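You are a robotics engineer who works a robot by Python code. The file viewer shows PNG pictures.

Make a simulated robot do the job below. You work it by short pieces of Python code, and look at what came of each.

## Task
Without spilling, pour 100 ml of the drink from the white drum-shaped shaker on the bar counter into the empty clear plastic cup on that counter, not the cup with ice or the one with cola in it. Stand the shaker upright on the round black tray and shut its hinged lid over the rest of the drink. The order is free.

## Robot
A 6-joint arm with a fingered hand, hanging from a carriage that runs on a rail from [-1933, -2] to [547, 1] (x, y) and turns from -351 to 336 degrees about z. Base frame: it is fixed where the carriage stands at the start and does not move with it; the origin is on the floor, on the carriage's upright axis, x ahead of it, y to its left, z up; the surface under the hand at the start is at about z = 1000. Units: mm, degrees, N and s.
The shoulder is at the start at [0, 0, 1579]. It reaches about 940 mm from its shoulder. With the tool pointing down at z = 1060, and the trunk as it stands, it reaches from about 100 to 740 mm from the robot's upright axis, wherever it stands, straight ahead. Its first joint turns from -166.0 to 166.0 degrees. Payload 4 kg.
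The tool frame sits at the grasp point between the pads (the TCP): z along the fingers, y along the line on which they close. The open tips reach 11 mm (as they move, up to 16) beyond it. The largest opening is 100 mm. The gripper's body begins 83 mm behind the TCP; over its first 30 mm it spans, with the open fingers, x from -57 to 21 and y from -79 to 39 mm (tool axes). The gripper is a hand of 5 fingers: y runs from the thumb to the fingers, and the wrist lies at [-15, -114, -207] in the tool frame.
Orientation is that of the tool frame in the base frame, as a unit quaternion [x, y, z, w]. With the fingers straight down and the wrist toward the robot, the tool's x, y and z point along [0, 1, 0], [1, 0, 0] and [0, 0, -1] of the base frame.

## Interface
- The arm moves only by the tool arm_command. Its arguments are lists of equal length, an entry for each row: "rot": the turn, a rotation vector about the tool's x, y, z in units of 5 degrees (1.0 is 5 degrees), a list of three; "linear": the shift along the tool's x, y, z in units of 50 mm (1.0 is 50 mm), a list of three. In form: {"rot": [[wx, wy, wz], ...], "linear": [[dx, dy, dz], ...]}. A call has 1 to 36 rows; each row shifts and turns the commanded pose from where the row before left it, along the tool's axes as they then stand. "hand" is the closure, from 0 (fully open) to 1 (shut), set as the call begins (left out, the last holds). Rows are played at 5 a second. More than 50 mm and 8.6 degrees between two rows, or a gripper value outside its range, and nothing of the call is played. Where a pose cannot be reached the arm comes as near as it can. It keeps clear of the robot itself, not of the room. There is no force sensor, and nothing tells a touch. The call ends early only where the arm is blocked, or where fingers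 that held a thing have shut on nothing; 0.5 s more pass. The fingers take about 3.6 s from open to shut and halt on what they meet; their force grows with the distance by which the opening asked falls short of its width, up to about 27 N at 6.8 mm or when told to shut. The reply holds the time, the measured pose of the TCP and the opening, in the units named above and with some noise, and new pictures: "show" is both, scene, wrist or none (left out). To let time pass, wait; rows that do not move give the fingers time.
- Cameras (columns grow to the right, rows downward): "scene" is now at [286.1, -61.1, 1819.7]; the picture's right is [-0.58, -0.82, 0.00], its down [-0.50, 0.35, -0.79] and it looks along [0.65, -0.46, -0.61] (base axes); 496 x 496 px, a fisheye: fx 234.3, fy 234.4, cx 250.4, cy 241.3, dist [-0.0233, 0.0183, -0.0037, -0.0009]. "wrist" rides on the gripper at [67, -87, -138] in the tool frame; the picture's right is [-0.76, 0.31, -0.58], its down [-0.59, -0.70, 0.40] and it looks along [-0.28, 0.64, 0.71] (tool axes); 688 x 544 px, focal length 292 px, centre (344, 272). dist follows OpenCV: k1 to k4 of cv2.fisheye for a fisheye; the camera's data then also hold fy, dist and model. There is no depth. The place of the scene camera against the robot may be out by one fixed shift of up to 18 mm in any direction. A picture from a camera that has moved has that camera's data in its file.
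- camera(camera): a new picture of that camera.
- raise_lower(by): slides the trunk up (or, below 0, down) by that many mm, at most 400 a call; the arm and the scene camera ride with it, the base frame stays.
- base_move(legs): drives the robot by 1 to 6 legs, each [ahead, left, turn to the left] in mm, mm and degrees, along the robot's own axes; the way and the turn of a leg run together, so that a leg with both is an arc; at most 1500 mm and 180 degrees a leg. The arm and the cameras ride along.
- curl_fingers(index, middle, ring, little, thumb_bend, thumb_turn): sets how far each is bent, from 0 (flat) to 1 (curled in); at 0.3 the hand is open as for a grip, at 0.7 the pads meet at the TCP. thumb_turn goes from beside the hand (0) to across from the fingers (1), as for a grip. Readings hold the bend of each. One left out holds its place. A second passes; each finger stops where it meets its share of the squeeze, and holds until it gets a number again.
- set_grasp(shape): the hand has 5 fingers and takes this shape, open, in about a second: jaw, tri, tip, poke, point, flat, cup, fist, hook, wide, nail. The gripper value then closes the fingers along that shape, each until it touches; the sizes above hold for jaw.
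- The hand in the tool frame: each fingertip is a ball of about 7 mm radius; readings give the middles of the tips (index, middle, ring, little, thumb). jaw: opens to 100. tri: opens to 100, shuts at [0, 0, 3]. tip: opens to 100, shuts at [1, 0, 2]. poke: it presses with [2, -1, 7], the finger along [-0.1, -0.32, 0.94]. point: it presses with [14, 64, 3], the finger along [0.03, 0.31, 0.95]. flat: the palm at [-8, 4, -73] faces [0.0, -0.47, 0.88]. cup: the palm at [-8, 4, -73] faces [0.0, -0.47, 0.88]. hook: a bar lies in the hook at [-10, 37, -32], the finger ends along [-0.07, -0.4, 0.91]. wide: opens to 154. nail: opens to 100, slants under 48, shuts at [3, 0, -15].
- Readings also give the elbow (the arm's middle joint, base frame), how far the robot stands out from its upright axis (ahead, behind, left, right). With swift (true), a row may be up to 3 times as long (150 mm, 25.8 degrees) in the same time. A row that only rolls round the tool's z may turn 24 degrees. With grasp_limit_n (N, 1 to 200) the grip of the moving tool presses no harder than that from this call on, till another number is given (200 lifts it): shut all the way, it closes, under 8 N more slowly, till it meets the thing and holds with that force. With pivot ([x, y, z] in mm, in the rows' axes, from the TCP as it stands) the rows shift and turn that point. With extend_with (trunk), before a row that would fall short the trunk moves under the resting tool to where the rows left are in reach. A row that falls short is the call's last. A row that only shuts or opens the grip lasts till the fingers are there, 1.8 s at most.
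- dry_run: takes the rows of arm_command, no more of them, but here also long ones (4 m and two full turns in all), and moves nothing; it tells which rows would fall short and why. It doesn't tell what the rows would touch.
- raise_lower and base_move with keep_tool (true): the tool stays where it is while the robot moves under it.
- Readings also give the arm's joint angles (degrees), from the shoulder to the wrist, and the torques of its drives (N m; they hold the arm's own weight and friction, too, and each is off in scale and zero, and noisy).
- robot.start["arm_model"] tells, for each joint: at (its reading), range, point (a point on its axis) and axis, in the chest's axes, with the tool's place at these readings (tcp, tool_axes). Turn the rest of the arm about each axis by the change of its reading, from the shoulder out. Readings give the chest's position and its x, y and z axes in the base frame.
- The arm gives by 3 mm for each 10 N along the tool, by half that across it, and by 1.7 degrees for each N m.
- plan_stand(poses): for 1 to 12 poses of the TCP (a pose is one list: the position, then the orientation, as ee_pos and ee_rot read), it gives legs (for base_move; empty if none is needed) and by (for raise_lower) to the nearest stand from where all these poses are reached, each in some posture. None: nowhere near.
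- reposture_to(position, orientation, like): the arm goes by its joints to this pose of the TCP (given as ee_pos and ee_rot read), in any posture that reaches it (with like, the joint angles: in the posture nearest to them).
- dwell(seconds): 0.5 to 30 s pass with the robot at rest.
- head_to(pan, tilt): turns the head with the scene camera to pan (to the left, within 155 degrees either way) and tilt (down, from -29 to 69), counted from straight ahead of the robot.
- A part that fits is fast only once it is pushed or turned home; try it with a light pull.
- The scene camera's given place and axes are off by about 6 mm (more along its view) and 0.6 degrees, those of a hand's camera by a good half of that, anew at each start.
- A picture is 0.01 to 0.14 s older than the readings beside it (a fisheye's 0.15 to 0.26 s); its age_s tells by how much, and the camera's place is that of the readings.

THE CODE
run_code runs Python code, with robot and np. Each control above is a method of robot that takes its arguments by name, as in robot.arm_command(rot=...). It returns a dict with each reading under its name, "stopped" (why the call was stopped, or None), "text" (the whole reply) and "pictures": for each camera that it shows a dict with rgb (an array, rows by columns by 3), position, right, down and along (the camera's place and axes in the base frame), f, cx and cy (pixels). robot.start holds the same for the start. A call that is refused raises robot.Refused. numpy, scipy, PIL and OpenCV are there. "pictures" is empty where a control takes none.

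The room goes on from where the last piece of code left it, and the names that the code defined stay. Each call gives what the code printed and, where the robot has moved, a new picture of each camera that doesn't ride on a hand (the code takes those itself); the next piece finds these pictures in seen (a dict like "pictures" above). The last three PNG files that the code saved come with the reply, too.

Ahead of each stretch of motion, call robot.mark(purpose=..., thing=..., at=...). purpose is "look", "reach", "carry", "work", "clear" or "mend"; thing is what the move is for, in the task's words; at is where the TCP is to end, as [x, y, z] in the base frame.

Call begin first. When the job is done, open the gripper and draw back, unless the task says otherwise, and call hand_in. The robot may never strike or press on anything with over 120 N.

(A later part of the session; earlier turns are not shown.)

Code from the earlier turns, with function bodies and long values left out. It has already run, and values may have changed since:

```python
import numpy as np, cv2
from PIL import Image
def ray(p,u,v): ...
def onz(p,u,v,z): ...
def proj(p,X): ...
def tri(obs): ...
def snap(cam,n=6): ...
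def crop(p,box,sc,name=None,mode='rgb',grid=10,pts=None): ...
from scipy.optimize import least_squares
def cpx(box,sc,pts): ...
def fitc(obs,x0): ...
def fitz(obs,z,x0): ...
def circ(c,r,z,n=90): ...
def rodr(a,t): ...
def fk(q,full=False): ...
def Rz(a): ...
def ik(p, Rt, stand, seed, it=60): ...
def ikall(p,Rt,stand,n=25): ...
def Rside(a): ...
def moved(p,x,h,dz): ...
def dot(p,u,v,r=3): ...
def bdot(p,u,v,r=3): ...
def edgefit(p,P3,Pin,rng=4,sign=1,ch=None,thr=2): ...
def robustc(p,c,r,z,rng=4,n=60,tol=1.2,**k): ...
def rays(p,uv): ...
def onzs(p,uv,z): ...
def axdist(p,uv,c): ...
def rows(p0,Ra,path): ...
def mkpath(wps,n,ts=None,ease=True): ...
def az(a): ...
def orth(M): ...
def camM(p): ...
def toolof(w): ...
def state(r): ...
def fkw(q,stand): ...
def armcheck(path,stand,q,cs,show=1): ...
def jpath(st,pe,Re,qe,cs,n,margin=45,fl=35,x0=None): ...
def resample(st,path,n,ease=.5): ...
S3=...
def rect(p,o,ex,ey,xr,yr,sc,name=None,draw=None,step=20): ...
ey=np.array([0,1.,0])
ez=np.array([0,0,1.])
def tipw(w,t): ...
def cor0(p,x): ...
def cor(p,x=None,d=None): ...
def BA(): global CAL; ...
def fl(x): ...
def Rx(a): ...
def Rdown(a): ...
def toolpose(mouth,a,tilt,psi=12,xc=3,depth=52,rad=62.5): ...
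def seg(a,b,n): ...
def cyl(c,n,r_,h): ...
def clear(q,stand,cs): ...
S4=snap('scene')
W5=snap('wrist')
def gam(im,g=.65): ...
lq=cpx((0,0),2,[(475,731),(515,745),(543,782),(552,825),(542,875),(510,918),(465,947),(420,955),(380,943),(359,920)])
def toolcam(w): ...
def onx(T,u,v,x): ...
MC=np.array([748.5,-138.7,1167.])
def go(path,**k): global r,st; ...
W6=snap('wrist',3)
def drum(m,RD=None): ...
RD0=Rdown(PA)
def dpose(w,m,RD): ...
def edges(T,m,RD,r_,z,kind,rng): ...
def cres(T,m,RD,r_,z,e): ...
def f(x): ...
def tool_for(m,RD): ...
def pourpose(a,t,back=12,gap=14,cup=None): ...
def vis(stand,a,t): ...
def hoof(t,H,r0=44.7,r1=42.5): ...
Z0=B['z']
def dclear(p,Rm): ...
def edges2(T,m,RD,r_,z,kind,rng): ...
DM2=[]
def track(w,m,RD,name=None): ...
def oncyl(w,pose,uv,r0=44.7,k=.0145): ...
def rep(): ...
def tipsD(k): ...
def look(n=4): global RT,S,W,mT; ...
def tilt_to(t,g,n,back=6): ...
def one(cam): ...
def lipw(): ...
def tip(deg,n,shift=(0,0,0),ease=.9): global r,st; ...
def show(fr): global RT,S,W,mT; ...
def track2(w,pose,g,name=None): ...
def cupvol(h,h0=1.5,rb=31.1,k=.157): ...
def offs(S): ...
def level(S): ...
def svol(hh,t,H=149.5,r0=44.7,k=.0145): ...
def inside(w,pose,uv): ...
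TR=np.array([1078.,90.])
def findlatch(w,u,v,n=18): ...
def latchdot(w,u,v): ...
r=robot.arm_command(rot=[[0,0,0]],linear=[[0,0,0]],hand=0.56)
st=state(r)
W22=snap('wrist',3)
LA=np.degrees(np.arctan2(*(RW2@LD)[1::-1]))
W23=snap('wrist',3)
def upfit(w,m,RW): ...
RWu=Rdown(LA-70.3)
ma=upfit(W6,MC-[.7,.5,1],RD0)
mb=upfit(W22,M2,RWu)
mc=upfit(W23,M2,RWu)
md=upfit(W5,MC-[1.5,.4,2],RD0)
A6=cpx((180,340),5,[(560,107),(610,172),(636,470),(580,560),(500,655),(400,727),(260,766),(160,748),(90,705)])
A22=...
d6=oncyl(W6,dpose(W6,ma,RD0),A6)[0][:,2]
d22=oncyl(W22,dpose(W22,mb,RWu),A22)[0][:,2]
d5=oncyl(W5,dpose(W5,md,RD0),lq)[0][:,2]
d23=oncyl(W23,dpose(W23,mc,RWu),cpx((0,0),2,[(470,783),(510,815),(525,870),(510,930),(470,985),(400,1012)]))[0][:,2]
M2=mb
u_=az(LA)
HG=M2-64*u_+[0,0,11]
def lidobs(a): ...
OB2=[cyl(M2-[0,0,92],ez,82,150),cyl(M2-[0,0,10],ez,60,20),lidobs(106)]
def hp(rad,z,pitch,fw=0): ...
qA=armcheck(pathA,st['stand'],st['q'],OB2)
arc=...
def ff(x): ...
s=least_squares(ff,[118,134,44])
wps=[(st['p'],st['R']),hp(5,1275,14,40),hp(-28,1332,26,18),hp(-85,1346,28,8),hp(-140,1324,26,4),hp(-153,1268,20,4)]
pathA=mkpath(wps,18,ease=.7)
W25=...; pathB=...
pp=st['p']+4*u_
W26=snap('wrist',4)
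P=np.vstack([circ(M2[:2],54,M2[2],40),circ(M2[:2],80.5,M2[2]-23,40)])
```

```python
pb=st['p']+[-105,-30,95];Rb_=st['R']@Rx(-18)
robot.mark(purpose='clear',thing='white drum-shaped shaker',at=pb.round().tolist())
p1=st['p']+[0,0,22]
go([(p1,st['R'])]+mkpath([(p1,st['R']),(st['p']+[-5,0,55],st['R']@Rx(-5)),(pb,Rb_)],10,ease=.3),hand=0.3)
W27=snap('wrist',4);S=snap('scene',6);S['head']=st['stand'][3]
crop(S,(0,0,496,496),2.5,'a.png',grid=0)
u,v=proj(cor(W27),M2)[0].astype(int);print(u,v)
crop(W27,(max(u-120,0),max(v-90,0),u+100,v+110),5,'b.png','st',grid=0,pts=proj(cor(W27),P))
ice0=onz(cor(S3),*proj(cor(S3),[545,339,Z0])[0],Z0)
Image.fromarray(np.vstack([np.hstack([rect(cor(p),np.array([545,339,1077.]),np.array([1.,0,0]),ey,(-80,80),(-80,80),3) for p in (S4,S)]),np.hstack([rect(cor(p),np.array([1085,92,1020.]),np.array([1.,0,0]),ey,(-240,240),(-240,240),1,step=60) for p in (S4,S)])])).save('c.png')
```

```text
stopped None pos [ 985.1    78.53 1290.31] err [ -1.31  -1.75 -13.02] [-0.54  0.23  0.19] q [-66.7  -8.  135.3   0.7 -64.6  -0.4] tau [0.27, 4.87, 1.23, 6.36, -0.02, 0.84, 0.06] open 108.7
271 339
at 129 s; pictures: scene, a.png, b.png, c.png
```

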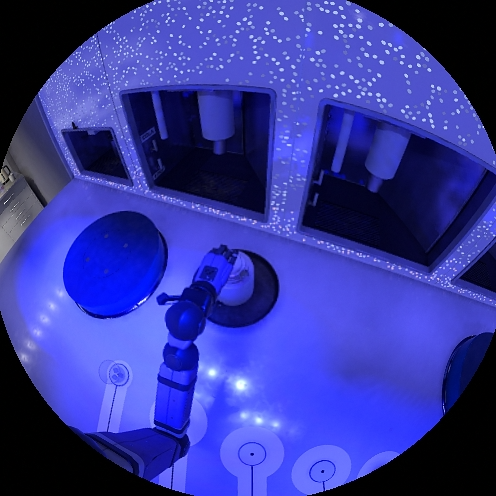

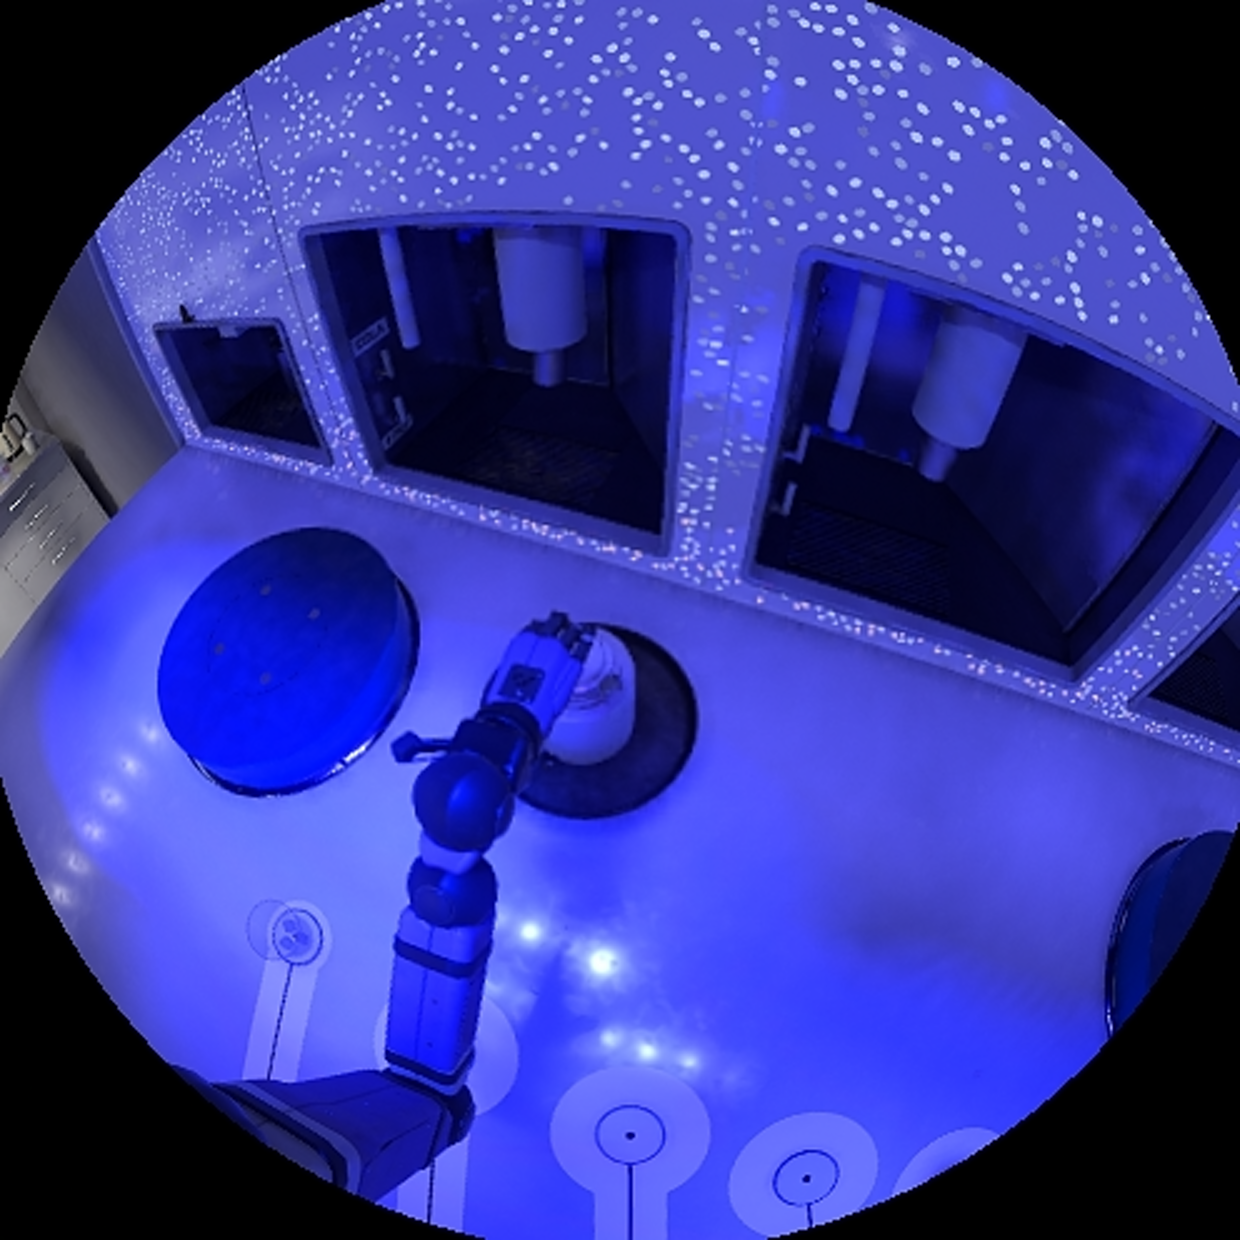

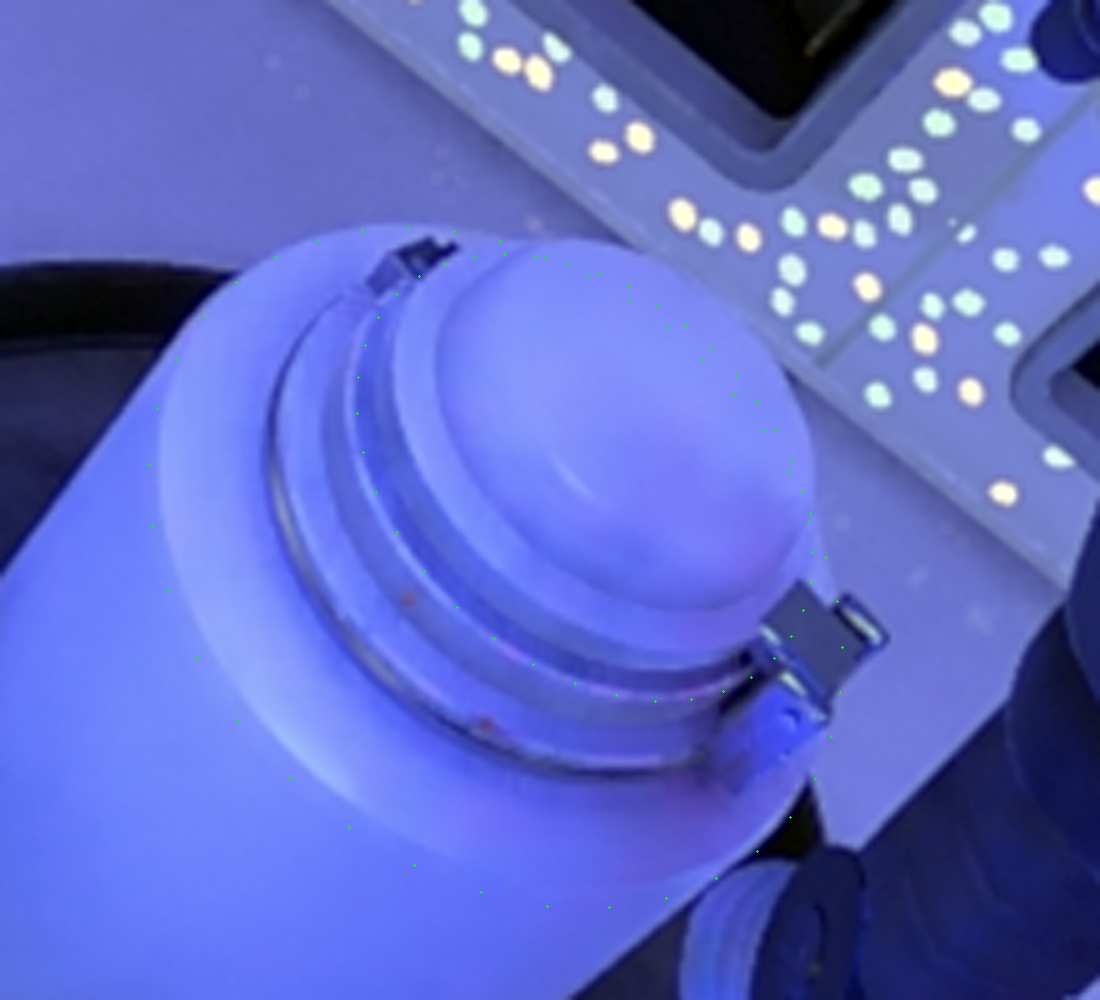

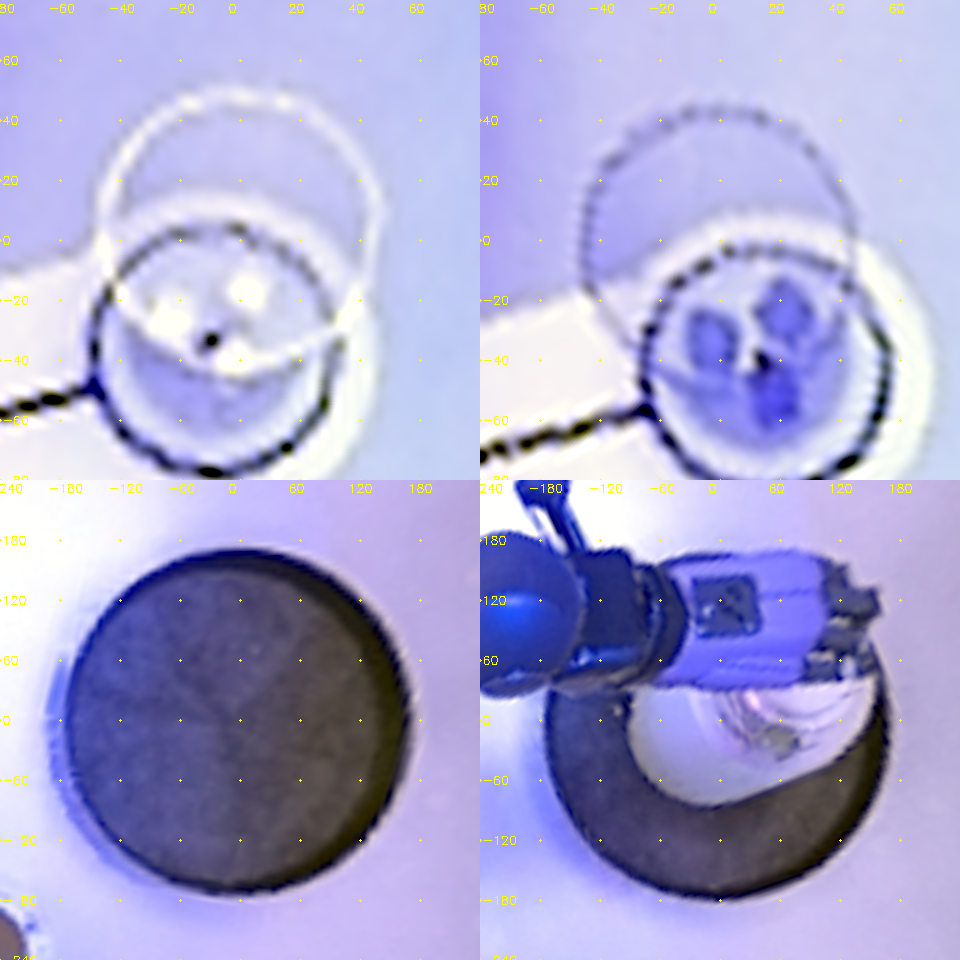

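Request:
hand_in()

```text
Handed in.
```

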